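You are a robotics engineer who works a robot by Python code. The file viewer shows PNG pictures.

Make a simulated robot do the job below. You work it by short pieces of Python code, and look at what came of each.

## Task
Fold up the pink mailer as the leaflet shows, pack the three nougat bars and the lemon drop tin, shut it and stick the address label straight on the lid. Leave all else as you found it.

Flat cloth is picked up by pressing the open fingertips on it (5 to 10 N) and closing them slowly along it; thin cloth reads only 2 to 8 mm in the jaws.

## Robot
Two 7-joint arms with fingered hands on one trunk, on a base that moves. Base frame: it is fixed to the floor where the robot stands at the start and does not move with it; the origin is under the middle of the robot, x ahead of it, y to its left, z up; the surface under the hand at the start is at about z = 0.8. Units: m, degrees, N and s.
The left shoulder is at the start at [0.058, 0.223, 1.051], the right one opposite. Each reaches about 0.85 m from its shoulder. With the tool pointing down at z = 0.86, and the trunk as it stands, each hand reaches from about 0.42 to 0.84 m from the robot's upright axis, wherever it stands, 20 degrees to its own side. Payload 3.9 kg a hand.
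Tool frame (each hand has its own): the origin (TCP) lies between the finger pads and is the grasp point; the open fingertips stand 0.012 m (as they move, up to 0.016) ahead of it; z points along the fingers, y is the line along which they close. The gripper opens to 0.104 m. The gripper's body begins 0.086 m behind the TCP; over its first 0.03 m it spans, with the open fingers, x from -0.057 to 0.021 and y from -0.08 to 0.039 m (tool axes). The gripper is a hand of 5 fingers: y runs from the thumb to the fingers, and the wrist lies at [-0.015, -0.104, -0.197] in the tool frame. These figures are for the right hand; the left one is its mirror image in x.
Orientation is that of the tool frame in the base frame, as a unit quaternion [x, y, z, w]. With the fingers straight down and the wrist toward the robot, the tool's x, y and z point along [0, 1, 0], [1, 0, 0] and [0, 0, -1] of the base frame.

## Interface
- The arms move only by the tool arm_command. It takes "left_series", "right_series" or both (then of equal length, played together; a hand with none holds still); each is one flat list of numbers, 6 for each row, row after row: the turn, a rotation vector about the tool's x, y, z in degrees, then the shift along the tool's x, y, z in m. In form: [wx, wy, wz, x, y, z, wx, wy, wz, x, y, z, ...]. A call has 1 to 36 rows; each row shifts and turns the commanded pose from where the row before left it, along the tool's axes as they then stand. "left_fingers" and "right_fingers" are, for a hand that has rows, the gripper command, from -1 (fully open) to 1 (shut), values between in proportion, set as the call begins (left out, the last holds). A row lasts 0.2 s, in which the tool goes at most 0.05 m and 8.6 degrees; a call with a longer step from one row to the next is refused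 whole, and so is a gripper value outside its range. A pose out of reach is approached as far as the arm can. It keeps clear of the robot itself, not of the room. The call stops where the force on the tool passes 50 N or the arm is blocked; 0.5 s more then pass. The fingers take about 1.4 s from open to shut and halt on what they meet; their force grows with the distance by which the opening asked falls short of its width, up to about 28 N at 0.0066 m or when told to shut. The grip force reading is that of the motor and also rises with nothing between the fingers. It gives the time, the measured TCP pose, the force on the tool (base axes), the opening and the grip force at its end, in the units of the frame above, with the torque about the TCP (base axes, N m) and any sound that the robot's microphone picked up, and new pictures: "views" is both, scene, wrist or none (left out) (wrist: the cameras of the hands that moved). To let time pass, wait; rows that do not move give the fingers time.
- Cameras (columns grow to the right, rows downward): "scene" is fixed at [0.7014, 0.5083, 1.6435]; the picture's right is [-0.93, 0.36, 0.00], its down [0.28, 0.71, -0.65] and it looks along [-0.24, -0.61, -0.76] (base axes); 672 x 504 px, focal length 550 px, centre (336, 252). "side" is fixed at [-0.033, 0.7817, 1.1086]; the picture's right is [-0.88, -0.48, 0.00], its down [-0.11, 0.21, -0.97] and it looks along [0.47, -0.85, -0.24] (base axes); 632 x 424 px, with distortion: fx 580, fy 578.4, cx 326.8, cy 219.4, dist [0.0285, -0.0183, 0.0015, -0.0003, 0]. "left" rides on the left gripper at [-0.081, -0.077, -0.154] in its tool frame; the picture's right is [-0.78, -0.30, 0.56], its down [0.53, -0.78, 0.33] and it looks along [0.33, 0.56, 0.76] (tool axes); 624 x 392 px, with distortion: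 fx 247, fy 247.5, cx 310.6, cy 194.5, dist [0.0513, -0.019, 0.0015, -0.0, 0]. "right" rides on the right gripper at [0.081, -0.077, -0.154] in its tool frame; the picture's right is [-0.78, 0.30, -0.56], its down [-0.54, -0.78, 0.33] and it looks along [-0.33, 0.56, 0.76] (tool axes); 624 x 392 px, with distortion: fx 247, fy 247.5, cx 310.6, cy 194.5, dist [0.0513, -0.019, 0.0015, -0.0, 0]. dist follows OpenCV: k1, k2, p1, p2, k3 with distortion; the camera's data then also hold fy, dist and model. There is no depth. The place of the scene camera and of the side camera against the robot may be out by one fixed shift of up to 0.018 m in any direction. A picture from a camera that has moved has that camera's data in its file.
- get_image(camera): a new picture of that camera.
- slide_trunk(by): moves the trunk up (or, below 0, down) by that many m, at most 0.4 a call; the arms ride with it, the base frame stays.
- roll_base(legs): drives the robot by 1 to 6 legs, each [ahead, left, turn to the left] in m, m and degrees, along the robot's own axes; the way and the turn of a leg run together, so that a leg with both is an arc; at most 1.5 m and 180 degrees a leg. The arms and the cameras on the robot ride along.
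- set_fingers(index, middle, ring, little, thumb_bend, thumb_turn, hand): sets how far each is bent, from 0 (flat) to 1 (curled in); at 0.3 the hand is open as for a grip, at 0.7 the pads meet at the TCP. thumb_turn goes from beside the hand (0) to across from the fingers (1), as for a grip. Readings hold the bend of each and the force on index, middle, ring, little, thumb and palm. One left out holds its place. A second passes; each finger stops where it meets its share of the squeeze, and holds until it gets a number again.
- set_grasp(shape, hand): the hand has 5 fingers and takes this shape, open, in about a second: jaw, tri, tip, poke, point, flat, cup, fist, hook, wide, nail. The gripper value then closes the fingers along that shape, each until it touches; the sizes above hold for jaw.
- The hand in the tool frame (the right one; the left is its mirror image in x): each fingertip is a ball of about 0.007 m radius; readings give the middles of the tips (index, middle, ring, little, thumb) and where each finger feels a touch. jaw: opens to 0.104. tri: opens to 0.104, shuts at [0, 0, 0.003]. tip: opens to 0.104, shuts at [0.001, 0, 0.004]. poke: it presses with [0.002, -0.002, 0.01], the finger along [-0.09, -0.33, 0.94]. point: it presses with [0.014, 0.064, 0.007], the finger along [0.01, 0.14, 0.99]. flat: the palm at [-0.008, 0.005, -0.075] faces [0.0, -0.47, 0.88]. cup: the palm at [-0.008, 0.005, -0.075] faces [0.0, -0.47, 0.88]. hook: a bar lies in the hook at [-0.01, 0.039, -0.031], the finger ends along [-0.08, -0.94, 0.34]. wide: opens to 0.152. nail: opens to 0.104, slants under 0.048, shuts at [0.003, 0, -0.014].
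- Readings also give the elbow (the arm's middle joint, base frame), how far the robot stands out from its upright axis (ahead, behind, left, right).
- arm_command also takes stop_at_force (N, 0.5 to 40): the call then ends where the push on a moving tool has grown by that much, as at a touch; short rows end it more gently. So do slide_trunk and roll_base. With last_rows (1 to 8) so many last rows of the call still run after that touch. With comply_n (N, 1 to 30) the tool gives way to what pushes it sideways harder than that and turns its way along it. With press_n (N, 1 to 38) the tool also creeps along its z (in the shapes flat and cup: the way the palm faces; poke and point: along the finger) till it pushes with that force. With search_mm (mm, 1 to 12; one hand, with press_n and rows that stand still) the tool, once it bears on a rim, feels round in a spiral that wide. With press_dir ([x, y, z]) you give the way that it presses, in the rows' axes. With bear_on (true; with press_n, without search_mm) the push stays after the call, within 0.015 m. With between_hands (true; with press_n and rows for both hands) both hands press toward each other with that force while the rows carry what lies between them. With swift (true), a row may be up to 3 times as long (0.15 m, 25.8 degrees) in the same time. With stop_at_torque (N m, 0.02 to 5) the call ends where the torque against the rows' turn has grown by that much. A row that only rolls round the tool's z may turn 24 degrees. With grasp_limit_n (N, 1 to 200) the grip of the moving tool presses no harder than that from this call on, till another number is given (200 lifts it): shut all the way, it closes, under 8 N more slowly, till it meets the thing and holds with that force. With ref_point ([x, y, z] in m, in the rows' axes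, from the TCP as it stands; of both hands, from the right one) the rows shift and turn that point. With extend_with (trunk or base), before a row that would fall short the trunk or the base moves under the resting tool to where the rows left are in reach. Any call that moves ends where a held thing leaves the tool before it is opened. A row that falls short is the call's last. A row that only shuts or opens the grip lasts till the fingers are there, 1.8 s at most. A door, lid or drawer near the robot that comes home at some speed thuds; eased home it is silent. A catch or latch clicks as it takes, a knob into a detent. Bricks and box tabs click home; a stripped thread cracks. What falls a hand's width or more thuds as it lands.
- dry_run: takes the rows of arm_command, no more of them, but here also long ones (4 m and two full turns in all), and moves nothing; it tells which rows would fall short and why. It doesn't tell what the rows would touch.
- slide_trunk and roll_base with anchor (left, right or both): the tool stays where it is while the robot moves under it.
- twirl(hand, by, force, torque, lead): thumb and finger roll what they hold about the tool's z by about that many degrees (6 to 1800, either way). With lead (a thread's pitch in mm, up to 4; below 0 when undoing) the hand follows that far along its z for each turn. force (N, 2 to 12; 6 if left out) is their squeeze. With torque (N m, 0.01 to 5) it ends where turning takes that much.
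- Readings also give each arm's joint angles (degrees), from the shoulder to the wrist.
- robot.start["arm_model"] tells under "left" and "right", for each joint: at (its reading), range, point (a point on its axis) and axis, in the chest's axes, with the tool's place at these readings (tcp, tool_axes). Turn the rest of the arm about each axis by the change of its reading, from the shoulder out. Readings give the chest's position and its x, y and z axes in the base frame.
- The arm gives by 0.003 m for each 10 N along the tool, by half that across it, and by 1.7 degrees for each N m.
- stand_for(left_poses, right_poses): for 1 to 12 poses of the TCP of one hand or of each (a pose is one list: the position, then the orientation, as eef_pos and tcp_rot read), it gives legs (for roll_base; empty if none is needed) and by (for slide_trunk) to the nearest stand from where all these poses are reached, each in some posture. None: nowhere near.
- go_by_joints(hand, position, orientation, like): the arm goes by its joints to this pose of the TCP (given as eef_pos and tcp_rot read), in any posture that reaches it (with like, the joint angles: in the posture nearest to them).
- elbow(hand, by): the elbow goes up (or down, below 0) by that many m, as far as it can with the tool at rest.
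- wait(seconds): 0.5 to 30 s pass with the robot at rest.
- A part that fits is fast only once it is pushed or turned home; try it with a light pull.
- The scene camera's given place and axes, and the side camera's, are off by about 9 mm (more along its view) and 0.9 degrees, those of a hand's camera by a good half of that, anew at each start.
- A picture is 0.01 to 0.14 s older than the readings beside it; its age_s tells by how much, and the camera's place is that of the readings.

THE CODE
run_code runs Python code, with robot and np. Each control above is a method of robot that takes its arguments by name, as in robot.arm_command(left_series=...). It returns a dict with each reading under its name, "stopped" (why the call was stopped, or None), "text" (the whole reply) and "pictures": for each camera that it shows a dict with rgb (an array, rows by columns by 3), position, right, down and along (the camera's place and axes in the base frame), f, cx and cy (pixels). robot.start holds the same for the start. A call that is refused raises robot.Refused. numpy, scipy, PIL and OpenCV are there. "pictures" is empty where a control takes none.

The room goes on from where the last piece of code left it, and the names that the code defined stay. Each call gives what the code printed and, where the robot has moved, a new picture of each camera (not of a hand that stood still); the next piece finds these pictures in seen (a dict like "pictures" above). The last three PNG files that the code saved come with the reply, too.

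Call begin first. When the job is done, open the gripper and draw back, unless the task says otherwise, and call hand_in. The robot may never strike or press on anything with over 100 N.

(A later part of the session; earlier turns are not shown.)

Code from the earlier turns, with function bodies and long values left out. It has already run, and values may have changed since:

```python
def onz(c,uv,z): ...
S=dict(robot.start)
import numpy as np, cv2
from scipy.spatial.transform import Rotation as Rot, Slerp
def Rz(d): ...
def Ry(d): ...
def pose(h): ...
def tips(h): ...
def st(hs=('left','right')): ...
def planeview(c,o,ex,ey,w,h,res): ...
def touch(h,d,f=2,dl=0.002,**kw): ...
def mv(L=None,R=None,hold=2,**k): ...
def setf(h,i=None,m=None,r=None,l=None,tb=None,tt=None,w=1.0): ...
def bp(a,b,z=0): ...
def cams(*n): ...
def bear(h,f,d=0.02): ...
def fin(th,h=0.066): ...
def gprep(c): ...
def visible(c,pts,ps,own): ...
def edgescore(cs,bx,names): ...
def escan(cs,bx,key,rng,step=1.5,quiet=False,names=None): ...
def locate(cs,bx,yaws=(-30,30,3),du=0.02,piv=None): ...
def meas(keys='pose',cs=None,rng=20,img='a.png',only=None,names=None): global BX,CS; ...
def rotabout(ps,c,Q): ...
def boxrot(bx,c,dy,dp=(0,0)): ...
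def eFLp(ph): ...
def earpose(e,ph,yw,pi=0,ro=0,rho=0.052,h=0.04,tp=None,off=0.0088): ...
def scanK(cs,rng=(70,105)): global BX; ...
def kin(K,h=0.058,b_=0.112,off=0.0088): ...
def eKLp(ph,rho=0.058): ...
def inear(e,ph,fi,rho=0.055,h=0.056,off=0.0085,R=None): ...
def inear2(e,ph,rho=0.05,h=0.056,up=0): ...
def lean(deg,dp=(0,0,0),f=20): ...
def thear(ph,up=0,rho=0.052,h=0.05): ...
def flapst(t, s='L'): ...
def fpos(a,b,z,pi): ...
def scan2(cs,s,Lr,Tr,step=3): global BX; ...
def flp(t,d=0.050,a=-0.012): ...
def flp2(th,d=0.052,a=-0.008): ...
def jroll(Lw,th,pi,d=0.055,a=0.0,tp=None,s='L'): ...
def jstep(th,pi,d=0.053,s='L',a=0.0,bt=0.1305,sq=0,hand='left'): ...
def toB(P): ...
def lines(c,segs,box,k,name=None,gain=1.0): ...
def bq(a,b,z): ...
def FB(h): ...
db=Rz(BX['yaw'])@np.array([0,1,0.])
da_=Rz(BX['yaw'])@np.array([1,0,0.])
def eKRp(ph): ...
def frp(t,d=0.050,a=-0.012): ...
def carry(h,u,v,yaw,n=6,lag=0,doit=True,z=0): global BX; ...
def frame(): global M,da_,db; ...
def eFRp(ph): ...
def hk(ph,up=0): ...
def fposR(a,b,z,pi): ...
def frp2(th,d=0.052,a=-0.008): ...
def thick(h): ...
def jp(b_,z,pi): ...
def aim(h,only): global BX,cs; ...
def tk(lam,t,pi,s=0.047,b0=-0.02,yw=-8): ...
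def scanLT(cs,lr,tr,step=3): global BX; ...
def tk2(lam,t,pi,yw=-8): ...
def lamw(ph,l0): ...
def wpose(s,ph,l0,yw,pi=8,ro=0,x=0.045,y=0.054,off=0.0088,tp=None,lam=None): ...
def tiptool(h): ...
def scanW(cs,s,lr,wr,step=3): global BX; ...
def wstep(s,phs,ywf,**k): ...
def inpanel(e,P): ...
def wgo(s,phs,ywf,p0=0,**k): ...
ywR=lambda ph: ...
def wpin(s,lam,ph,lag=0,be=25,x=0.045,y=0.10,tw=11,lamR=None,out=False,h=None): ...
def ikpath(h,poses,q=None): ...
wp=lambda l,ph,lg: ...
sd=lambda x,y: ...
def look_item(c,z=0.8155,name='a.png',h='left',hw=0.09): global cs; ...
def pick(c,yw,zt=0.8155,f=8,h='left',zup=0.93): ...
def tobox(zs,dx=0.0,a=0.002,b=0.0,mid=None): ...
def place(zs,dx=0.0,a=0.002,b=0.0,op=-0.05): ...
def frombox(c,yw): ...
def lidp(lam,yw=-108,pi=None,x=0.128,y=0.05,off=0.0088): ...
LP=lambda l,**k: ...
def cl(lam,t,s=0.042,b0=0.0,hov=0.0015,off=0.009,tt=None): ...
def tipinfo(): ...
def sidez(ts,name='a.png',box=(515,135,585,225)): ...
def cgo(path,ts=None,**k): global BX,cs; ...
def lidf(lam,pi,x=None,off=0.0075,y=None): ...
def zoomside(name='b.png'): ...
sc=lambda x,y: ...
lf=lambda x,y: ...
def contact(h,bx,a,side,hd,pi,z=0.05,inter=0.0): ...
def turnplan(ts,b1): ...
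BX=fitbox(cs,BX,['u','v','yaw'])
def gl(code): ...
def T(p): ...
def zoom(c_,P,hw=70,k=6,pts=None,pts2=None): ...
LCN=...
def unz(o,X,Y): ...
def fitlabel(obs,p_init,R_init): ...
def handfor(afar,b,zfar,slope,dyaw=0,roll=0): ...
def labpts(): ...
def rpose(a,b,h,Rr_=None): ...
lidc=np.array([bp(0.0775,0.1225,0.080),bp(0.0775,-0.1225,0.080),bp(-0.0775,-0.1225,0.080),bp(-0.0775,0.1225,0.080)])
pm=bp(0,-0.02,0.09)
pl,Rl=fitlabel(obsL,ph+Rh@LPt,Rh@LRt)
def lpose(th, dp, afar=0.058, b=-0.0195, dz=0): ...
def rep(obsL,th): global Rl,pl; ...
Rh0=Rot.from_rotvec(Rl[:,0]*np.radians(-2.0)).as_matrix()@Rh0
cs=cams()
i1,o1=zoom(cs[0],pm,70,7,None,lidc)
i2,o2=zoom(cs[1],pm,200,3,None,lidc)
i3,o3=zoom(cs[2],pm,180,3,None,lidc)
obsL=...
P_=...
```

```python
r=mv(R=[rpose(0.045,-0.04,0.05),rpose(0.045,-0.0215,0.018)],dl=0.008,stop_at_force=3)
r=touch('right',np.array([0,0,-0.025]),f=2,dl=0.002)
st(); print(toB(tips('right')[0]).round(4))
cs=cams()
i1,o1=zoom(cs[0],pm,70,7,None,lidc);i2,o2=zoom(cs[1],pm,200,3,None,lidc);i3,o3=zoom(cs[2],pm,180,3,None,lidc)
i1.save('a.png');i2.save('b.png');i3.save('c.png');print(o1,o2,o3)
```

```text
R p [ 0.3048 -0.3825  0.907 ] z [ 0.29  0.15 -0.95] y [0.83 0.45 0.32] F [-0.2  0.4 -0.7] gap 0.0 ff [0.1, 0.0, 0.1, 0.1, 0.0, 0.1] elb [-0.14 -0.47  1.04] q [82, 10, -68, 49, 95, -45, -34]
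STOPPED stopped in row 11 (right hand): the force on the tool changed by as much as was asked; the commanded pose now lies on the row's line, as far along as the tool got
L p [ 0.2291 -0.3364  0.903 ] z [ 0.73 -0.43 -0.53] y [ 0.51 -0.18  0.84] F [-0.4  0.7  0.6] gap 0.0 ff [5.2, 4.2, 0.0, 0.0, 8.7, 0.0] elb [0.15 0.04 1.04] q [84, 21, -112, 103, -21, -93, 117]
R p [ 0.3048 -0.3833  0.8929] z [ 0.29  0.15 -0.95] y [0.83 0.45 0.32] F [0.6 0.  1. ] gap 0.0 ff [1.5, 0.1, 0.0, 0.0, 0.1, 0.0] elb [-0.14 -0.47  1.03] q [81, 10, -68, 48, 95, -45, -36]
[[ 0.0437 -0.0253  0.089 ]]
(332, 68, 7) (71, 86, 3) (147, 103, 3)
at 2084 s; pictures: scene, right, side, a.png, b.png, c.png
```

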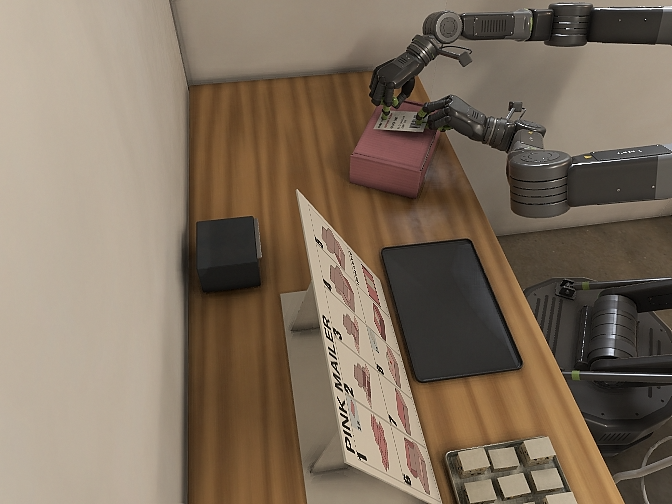

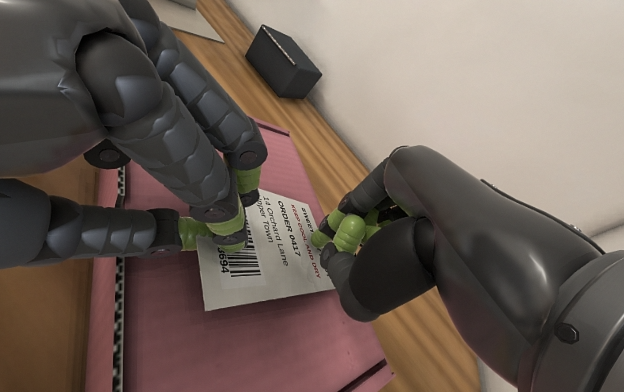

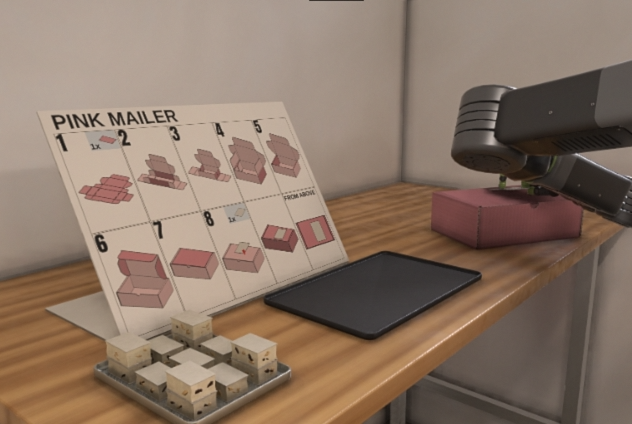

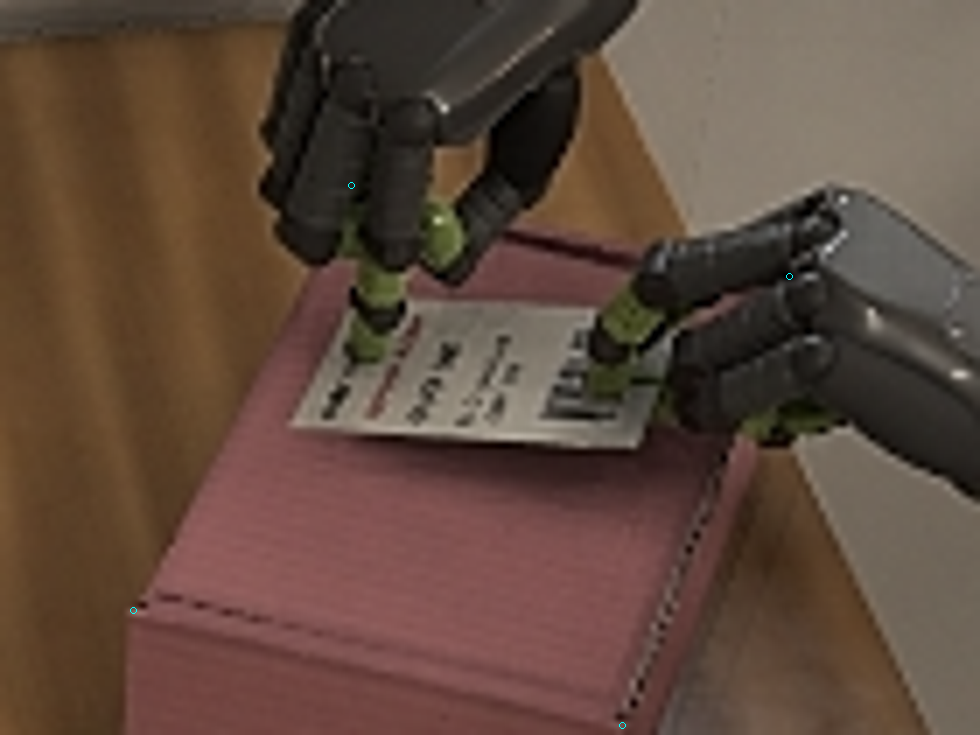

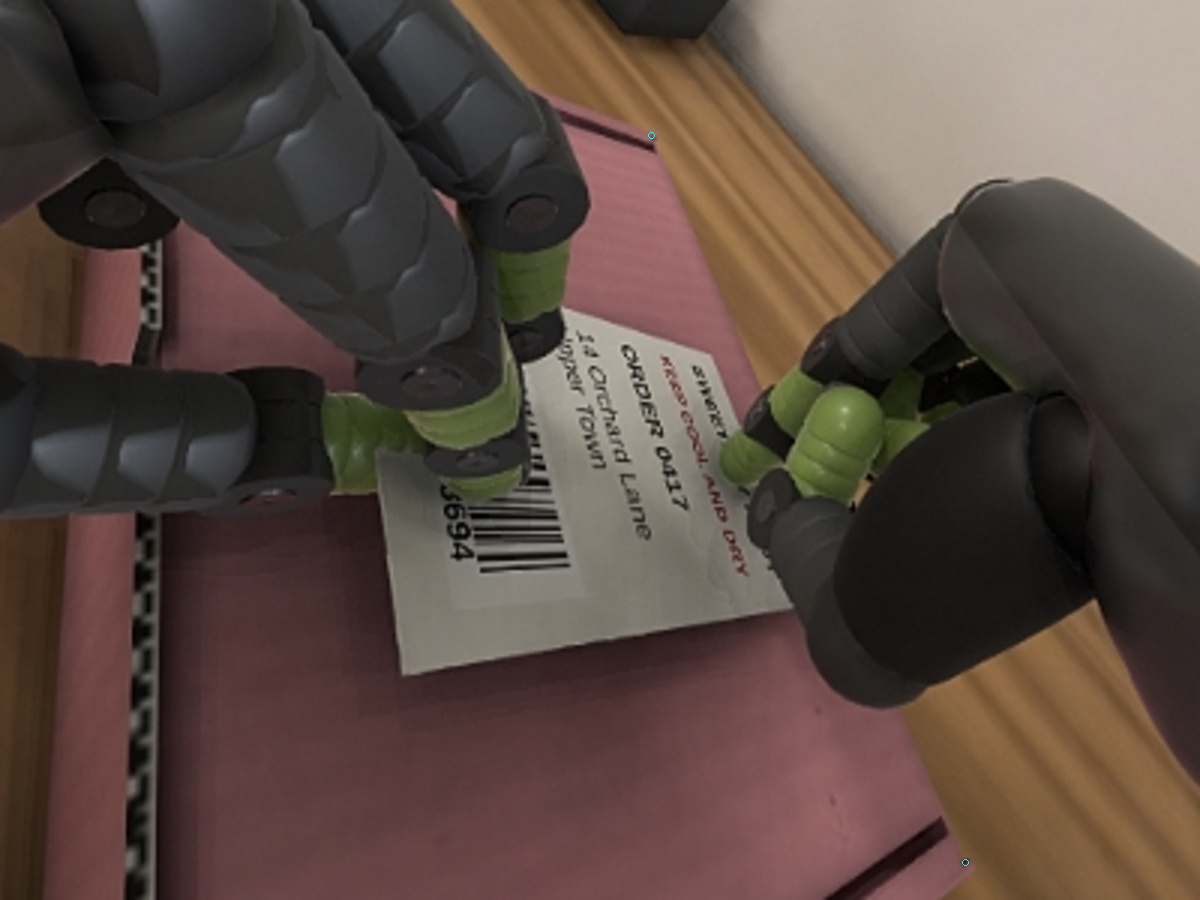

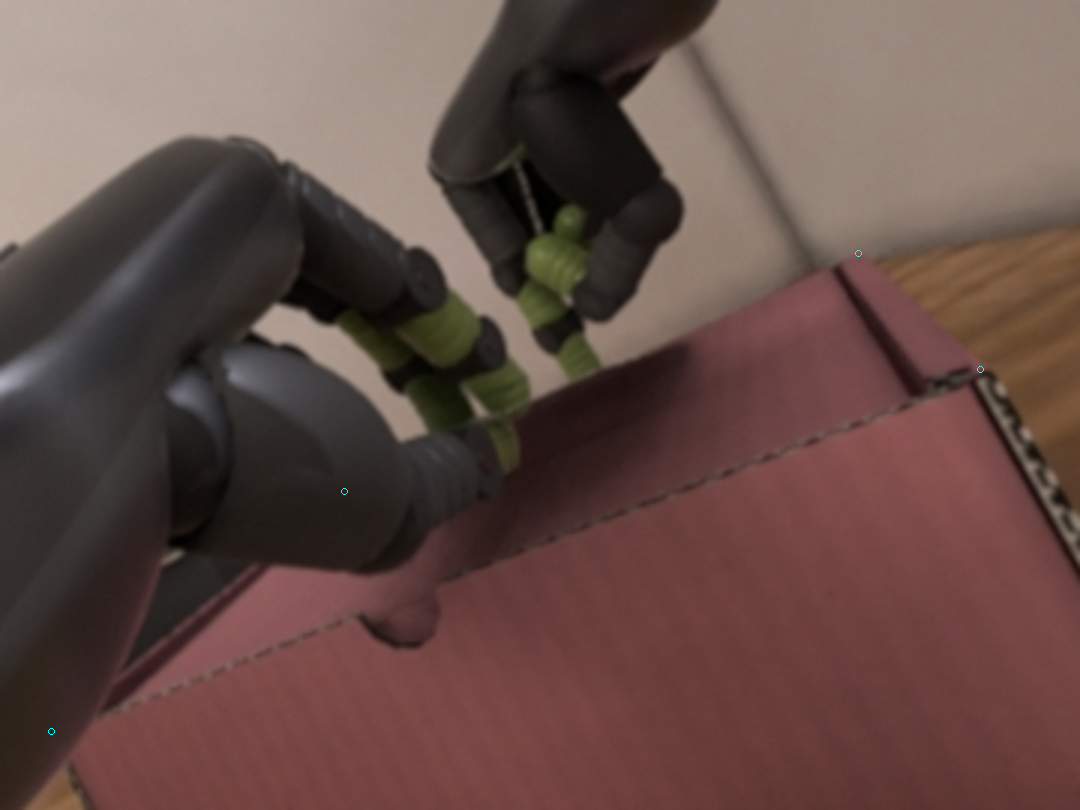

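```python
r=bear('right',3); st(); print(toB(tips('right')[0]).round(4), S['left_bend'])
b0=S['left_bend']
setf('left',i=b0[0]-0.12,m=b0[1]-0.12); st(); print(S['left_bend'],toB(tips('left')).round(4))
cs=cams()
i1,o1=zoom(cs[0],pm,70,7,None,lidc);i2,o2=zoom(cs[1],pm,200,3,None,lidc);i3,o3=zoom(cs[2],pm,180,3,None,lidc)
i1.save('a.png');i2.save('b.png');i3.save('c.png');print(o1,o2,o3)
```

```text
STOPPED stopped in row 3 (right hand): the force on the tool changed by as much as was asked; the commanded pose now lies on the row's line, as far along as the tool got
R p [ 0.3031 -0.3827  0.8931] z [ 0.29  0.15 -0.95] y [0.83 0.45 0.32] F [1.1 0.2 2.6] gap 0.0 ff [3.1, 0.1, 0.0, 0.0, 0.0, 0.1] elb [-0.14 -0.47  1.03] q [81, 10, -68, 48, 94, -45, -36]
L p [ 0.2292 -0.3363  0.903 ] z [ 0.73 -0.43 -0.53] y [ 0.51 -0.18  0.84] F [-0.5 -0.7  0.1] gap 0.0 ff [5.1, 3.9, 0.0, 0.0, 8.8, 0.1] elb [0.15 0.04 1.04] q [84, 21, -112, 103, -21, -93, 117]
R p [ 0.3031 -0.3827  0.8931] z [ 0.29  0.15 -0.95] y [0.83 0.45 0.32] F [1.1 0.2 2.6] gap 0.0 ff [3.1, 0.1, 0.0, 0.0, 0.0, 0.1] elb [-0.14 -0.47  1.03] q [81, 10, -68, 48, 94, -45, -36]
[[ 0.0408 -0.0255  0.0881]] [0.7, 0.7, 1.0, 1.0, 0.71, 1.0]
left bend [0.57, 0.58, 1.0, 1.0, 0.71, 1.0] [[-0.0108, 0.0214, 0.0057], [0.0085, 0.0234, 0.0031], [0.0242, -0.0037, -0.0649], [0.0361, -0.0048, -0.0709], [0.0013, -0.0079, 0.0027]]
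L p [ 0.2293 -0.3365  0.9028] z [ 0.73 -0.43 -0.53] y [ 0.51 -0.18  0.84] F [-0.2  0.9 -1.8] gap 0.0168 ff [0.1, 0.1, 0.1, 0.0, 0.4, 0.1] elb [0.15 0.04 1.04] q [84, 21, -112, 103, -21, -93, 117]
R p [ 0.303  -0.3829  0.8931] z [ 0.29  0.15 -0.95] y [0.83 0.45 0.32] F [-1.3 -0.6  4.5] gap 0.0 ff [3.7, 0.0, 0.0, 0.0, 0.0, 0.1] elb [-0.14 -0.47  1.03] q [81, 10, -68, 48, 94, -45, -36]
[0.57, 0.58, 1.0, 1.0, 0.71, 1.0] [[-0.0283 -0.0318  0.1172]
 [-0.03   -0.0124  0.1185]
 [-0.1024  0.0025  0.1307]
 [-0.1083  0.0144  0.1319]
 [-0.0469 -0.0224  0.0931]]
(332, 68, 7) (74, 84, 3) (147, 102, 3)
at 2089 s; pictures: scene, left, side, a.png, b.png, c.png
```

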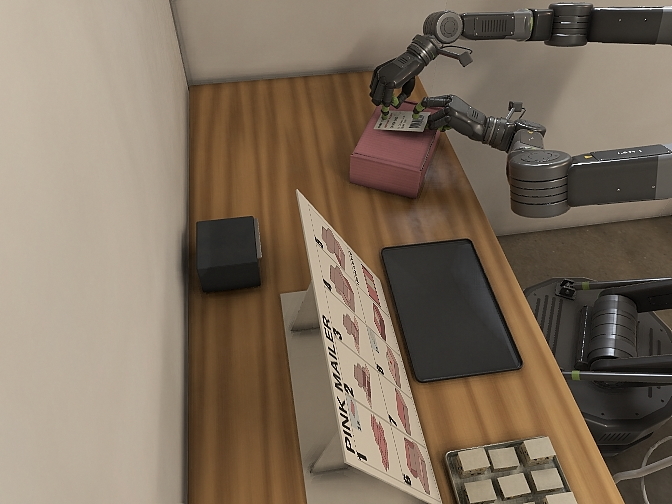

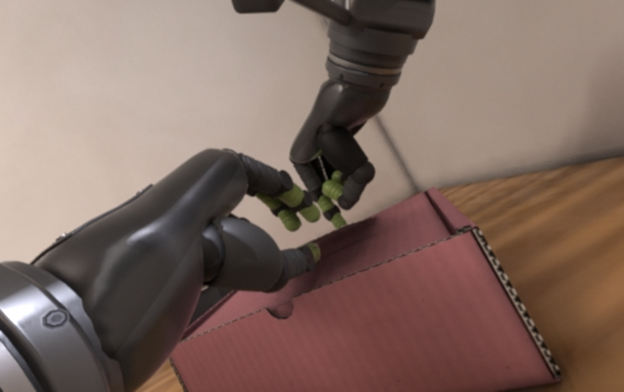

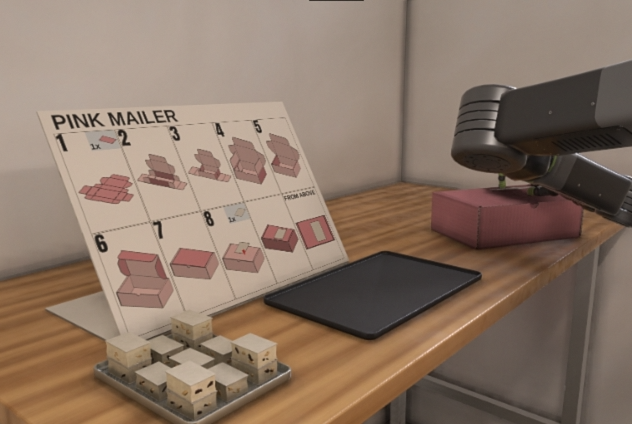

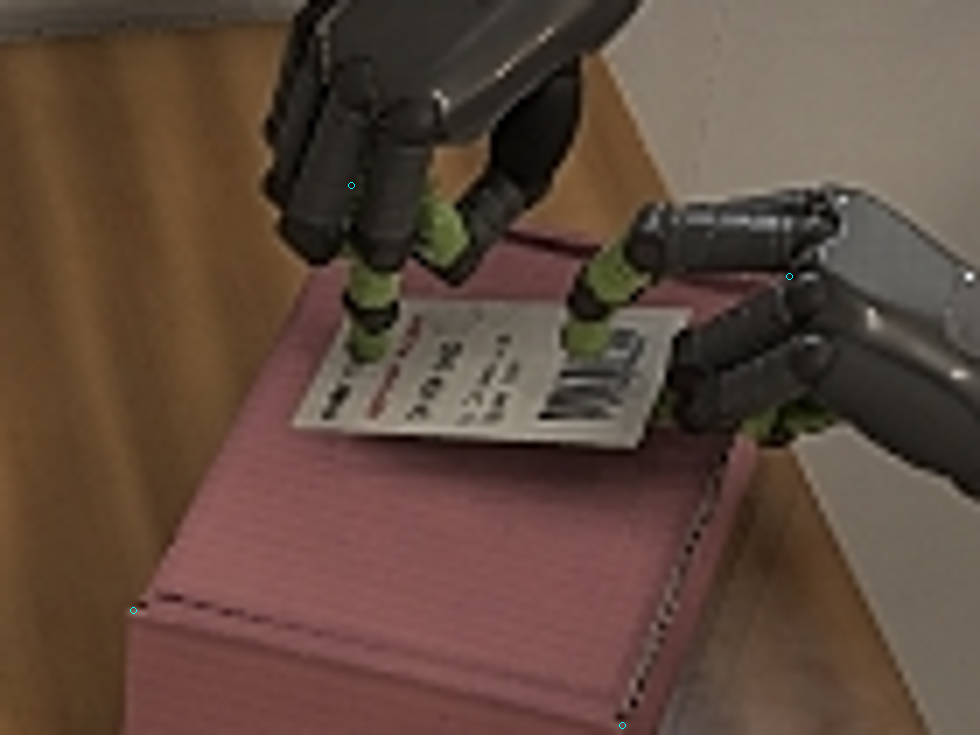

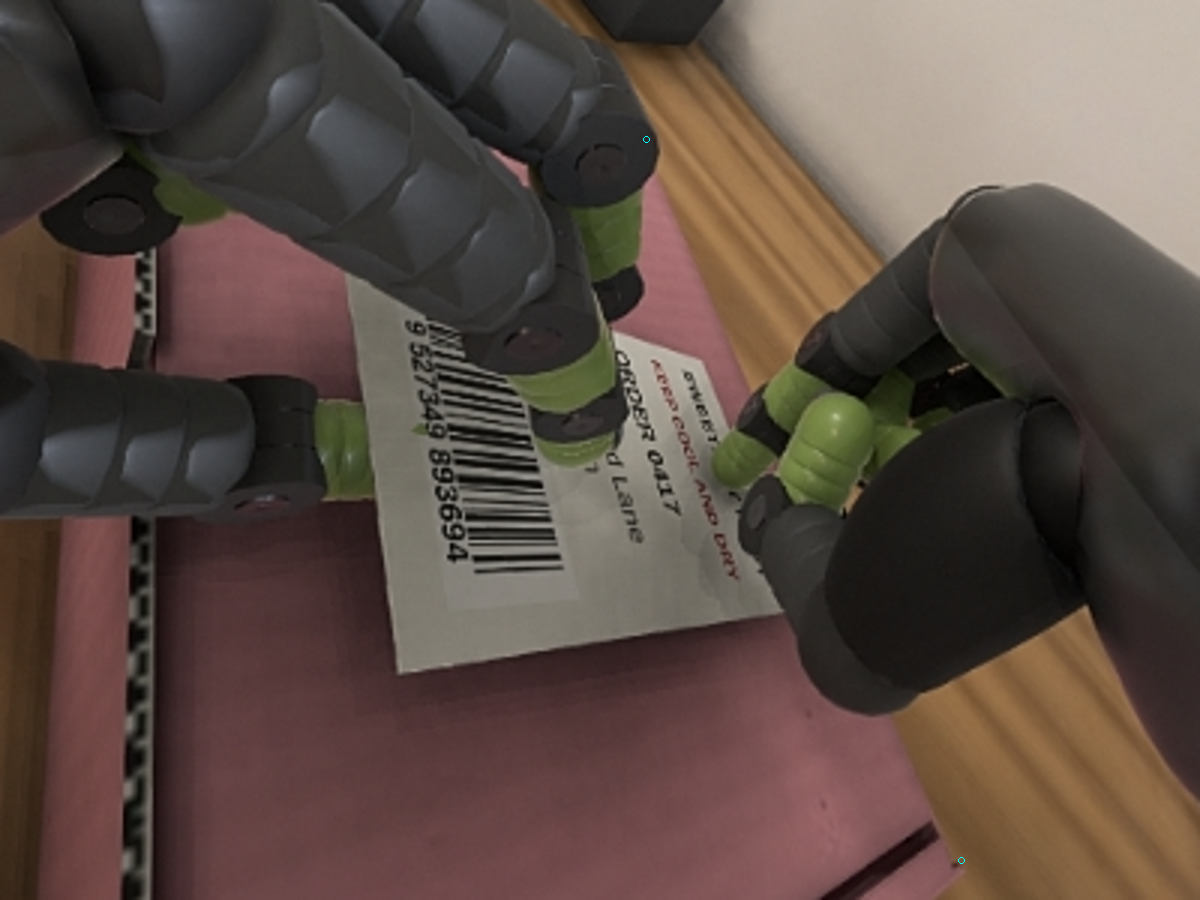

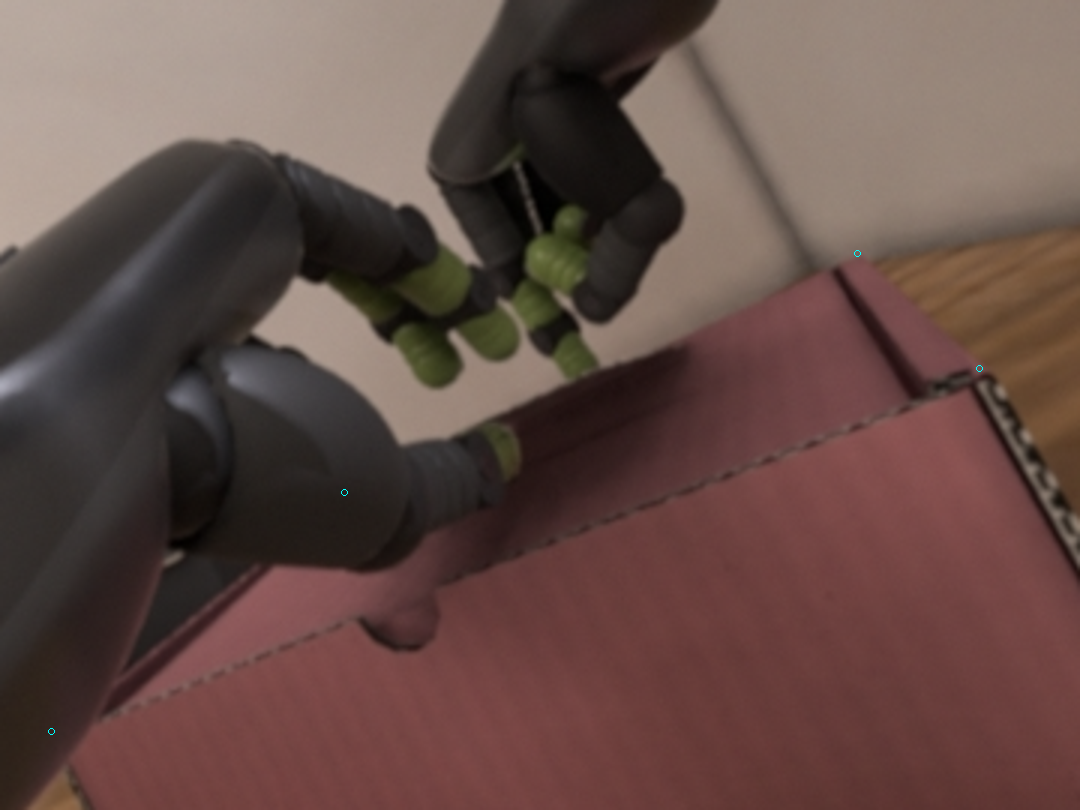

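```python
ph,Rh=pose('left')
r=mv(L=[(ph-0.008*da_+np.array([0,0,0.002]),Rh),(ph-0.030*da_+np.array([0,0,0.002]),Rh)],dl=0.002,stop_at_force=3); st()
print(toB(tips('left')).round(4)[4],toB(tips('right')[0]).round(4))
print([l for l in r['text'].split('\n') if 'sound' in l.lower() or 'heard' in l.lower()])
cs=cams()
i1,o1=zoom(cs[0],pm,70,7,None,lidc);i2,o2=zoom(cs[1],pm,200,3,None,lidc);i3,o3=zoom(cs[2],pm,180,3,None,lidc)
i1.save('a.png');i2.save('b.png');i3.save('c.png');print(o1,o2,o3)
```

```text
L p [ 0.2054 -0.3214  0.9044] z [ 0.73 -0.43 -0.53] y [ 0.51 -0.18  0.84] F [ 0.  -0.6  0.6] gap 0.0194 ff [0.0, 0.0, 0.0, 0.0, 0.1, 0.0] elb [0.15 0.04 1.03] q [83, 22, -112, 108, -22, -98, 115]
  err left [ 0.0024  0.0005 -0.0004] 0.0
L p [ 0.2054 -0.3214  0.9044] z [ 0.73 -0.43 -0.53] y [ 0.51 -0.18  0.84] F [ 0.  -0.6  0.6] gap 0.0194 ff [0.0, 0.0, 0.0, 0.0, 0.1, 0.0] elb [0.15 0.04 1.03] q [83, 22, -112, 108, -22, -98, 115]
R p [ 0.3036 -0.3837  0.8909] z [ 0.29  0.15 -0.95] y [0.83 0.45 0.32] F [-1.  -0.2  0.6] gap 0.0 ff [1.5, 0.0, 0.1, 0.0, 0.1, 0.0] elb [-0.14 -0.47  1.03] q [80, 10, -67, 48, 94, -44, -36]
[-0.075  -0.0207  0.0958] [[ 0.0419 -0.0258  0.087 ]]
[]
(332, 68, 7) (75, 81, 3) (156, 95, 3)
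at 2093 s; pictures: scene, right, left, side, a.png, b.png, c.png
```

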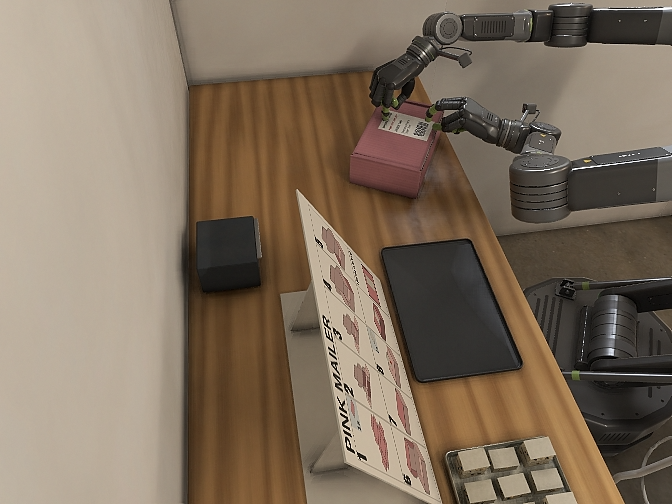

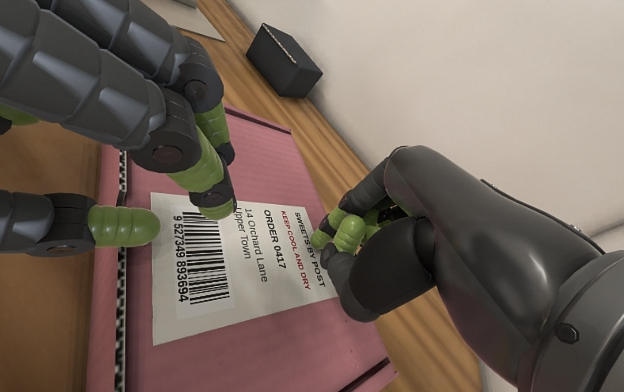

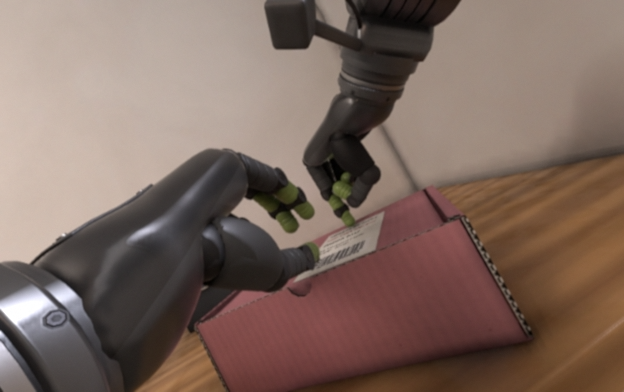

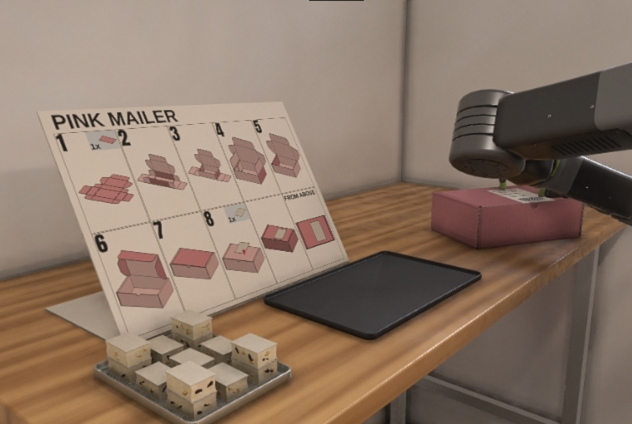

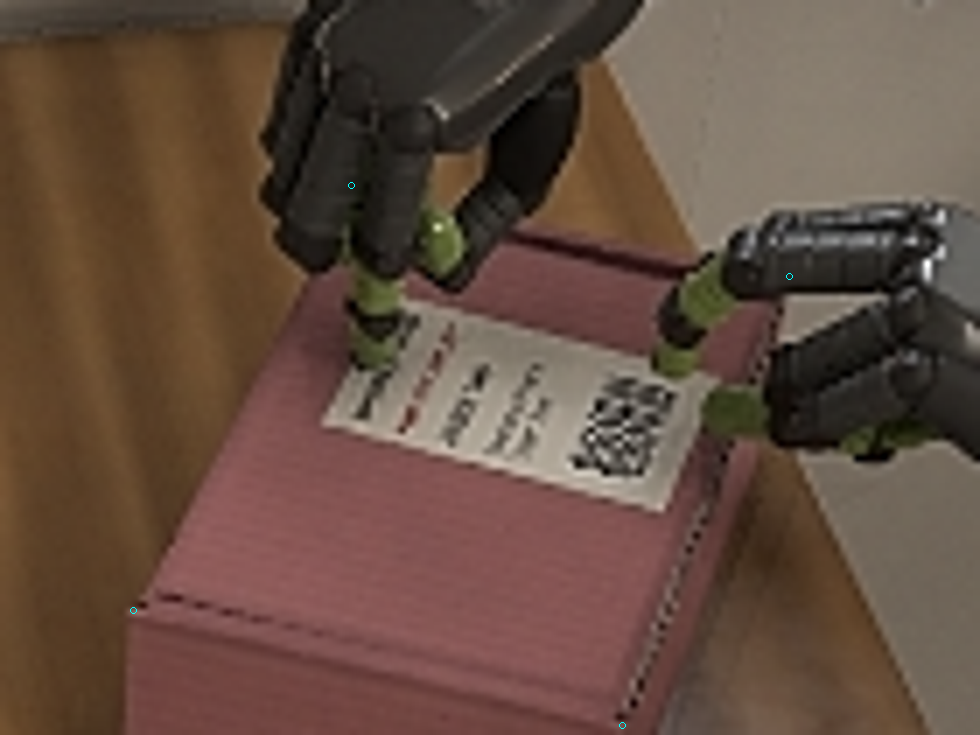

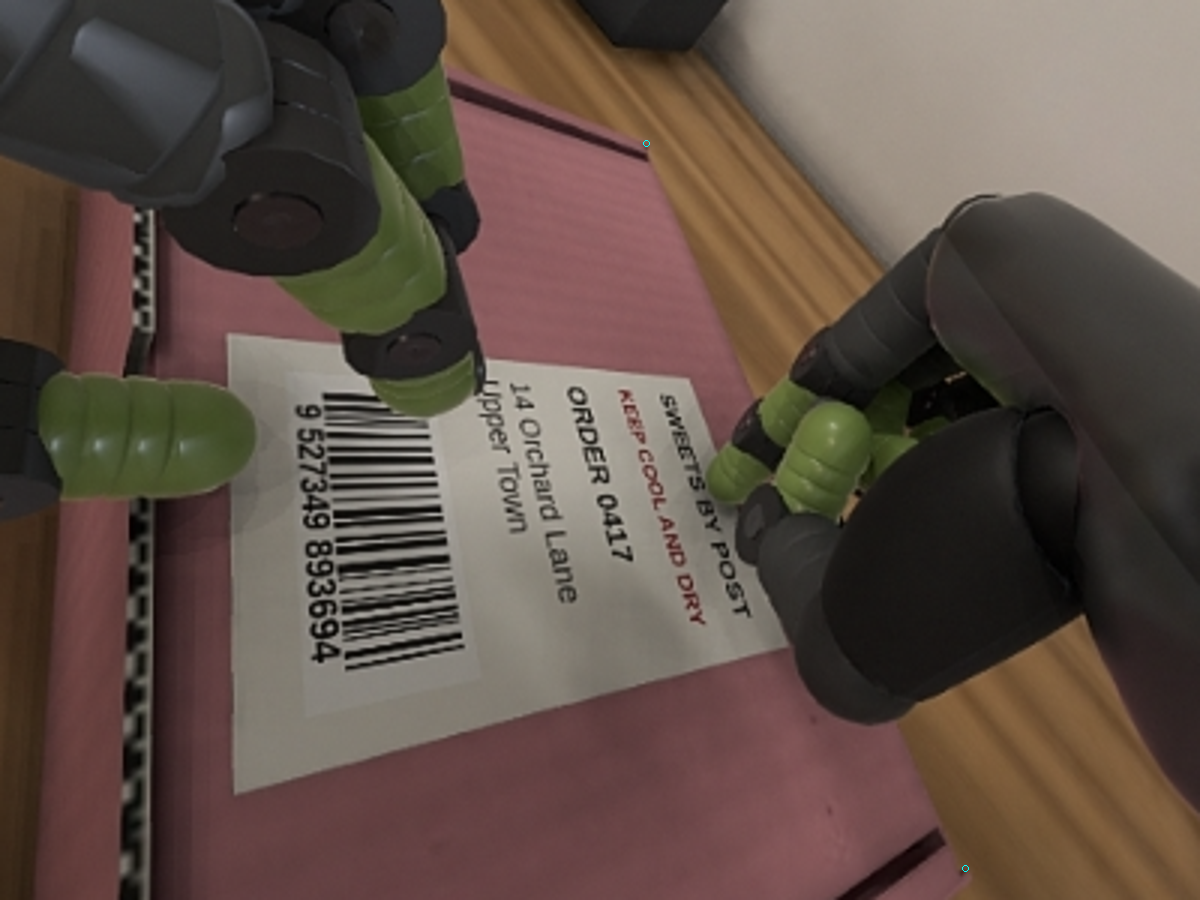

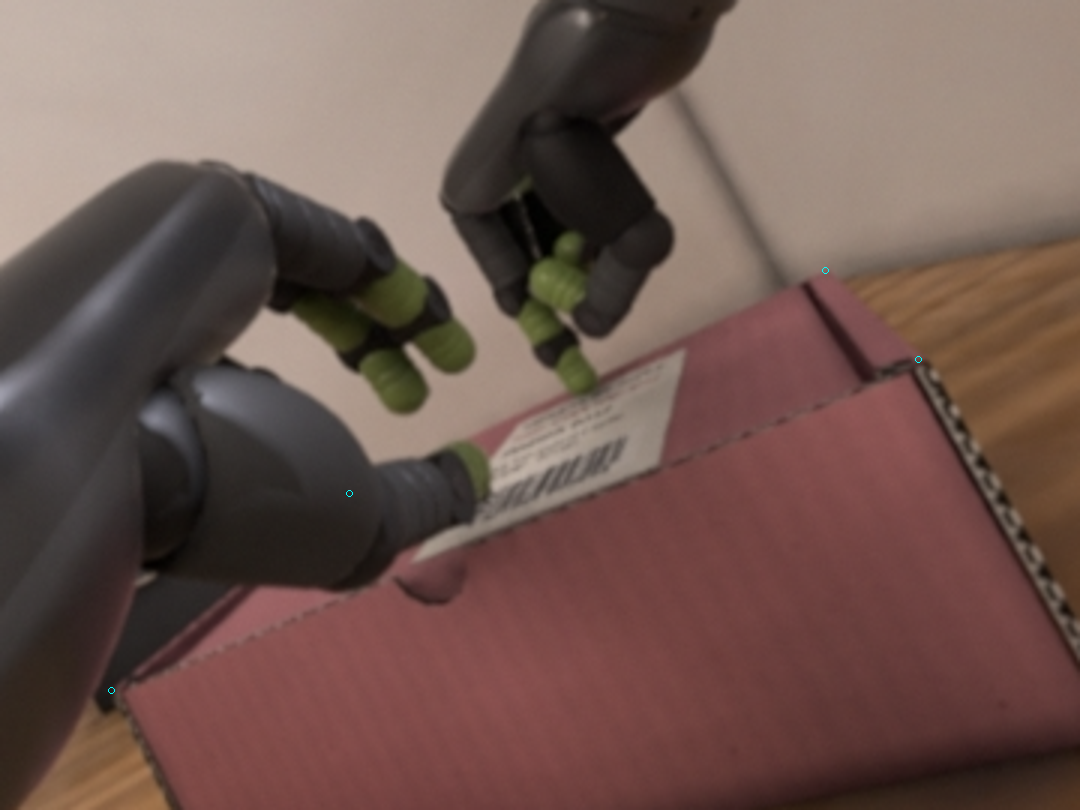

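```python
obsL=[(cs[1],'NR',unz(o2,234,795),.7),(cs[1],'NL',unz(o2,229,334),.7),(cs[1],'FL',unz(o2,689,378),.7),
 (cs[0],'FL',unz(o1,321,425),1),(cs[0],'NL',unz(o1,664,512),1),(cs[2],'FR',unz(o3,686,349),.5)]
rep(obsL,-2)
for nm,pp,z_ in (('lid back',((648,160),(940,830)),0.8815),('label left',((229,334),(689,378)),0.879),('label near',((229,334),(234,795)),0.8775),('label right',((234,795),(787,648)),0.879),('front',((146,215),(134,890)),0.8815)):
    P_=toB(np.array([onz(cs[1],unz(o2,*xy),z_) for xy in pp]).reshape(2,3)); d_=P_[1]-P_[0]
    print(nm,P_.round(4).tolist(),np.degrees(np.arctan2(d_[1],d_[0])).round(1))
print(r['text'][:1500])
```

```text
res [ 0.2 -0.2 -0.3  0.1  0.2  0.1  0.1 -0.2  0.3  0.1  0.4  0.2]
[[-0.0092 -0.0266  0.0776]] dyaw -1.14 slope -1.6 roll 0.6
corners [[0.048, -0.0662, 0.0789], [-0.0679, -0.0639, 0.0756], [-0.0664, 0.0131, 0.0764], [0.0496, 0.0108, 0.0797]]
tips in label frame [[-0.0442, 0.0006, 0.047], [-0.0475, 0.0177, 0.0425], [-0.0654, 0.0047, 0.02]]
lid back [[0.0736, 0.1116, 0.08], [0.0742, -0.1137, 0.08]] -89.9
label left [[-0.0665, 0.0123, 0.0775], [0.0519, 0.0125, 0.0775]] 0.1
label near [[-0.0661, 0.0135, 0.076], [-0.0681, -0.064, 0.076]] -91.5
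label right [[-0.0685, -0.0643, 0.0775], [0.049, -0.0667, 0.0775]] -1.2
front [[-0.0791, 0.036, 0.08], [-0.0795, -0.0716, 0.08]] -90.2
time: 2092.7
left_eef_pos: [0.1434, -0.3535, 0.9044]
left_tcp_rot: [0.777, 0.405, 0.176, 0.449]
left_ft_force: [-0.1, -0.6, 0.6]
left_mean force: [-0.23, 0.06, -0.03]
left_moment: [0.01, -0.02, -0.03]
left_finger_gap: 0.0194
left_gripper_force: 0.0
left_shape: fingers
left_bend: [0.54, 0.57, 1.0, 1.0, 0.72, 1.0]
left_finger forces: [0.0, 0.0, 0.0, 0.0, 0.1, 0.0]
left_fingertips: [[-0.0067, 0.0266, 0.0046], [0.011, 0.0229, 0.0042], [0.0242, -0.0037, -0.0649], [0.0361, -0.0048, -0.0709], [0.0012, -0.007, 0.0021]]
left_joint angles: [83.2, 21.9, -111.7, 108.5, -22.5, -97.7, 115.3]
left_elbow: [0.1575, 0.0108, 1.0325]
right_eef_pos: [0.2286, -0.4326, 0.8909]
right_tcp_rot: [0.583, 0.795, 0.13, 0.1]
right_ft_force: [-1.0, 0.0, 0.6]
right_mean force: [-0.17, -0.3, 0.72]
right_still pressing with: 3
right_moment: [0.03, -0.04, 0.01]
right_finger_gap: 0.0
right_gripper_force: 0.0
right_shape: poke
right_bend: [0.71, 0.93, 0.95, 0.96, 1.0, 1.0]
right_finger forces: [1.5, 0.0, 0.1, 0.0, 0.1, 0.0]
right_fingertips: [[0.0023, 0.0006, 0.0027], [-0.0091, -0.0043, -0.0469], [-0.025, -0.0071, -0.055], [-0.0369, -0.009, -0.0615], [0.0057, -0.0027, -0.0415]]
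right_touch: [[0.0048, 0.0027, 0.0115], -, -, -, -]
right_joint angles: [80.5, 9.8, -67.4, 48.1, 94.4, -44.5, -36.1]
right_elbow: [-0.2223, -0.4388, 1.0317]
left joints allow a turn about the tool's z of: [120.0, -110.0]
trunk travel left (down, up): [-0.227, 0.164]
robot x, y, heading: [-0.3185, -0.0078, -41.3]
stands out: [0.741, 0.403,
at 2093 s; pictures: none, as the robot has not moved
```

```python
pr,Rr_=pose('right')
r=mv(R=[(pr+0.005*da_+0.002*db+np.array([0,0,-0.0003]),Rr_)],dl=0.001,stop_at_force=3); st()
print(toB(tips('right')[0]).round(4), S['right_mean force'])
cs=cams()
def lidview(c_,z=0.879,res=0.00025,ha=0.095,hb=0.135):
    im=planeview(c_,bp(ha,hb,z-0.8015),-db,-da_,2*hb,2*ha,res)
    return im
i1,o1=zoom(cs[0],pm,70,7,None,lidc);i2,o2=zoom(cs[1],pm,200,3,None,lidc)
i1.save('a.png');i2.save('b.png');print(o1,o2)
```

```text
R p [ 0.308  -0.3834  0.8896] z [ 0.29  0.15 -0.95] y [0.83 0.45 0.32] F [-0.7 -0.2  2.2] gap 0.0 ff [1.7, 0.1, 0.1, 0.0, 0.0, 0.1] elb [-0.13 -0.46  1.03] q [81, 8, -67, 46, 95, -45, -38]
L p [ 0.2054 -0.3215  0.9043] z [ 0.73 -0.43 -0.53] y [ 0.51 -0.18  0.84] F [-0.7 -0.   0. ] gap 0.0164 ff [0.0, 0.1, 0.0, 0.0, 0.1, 0.0] elb [0.15 0.04 1.03] q [83, 22, -112, 108, -22, -98, 115]
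R p [ 0.308  -0.3834  0.8896] z [ 0.29  0.15 -0.95] y [0.83 0.45 0.32] F [-0.7 -0.2  2.2] gap 0.0 ff [1.7, 0.1, 0.1, 0.0, 0.0, 0.1] elb [-0.13 -0.46  1.03] q [81, 8, -67, 46, 95, -45, -38]
[[ 0.0472 -0.0221  0.0847]] [-1.73, 0.01, 3.64]
(332, 68, 7) (70, 85, 3)
at 2094 s; pictures: scene, right, left, side, a.png, b.png
```

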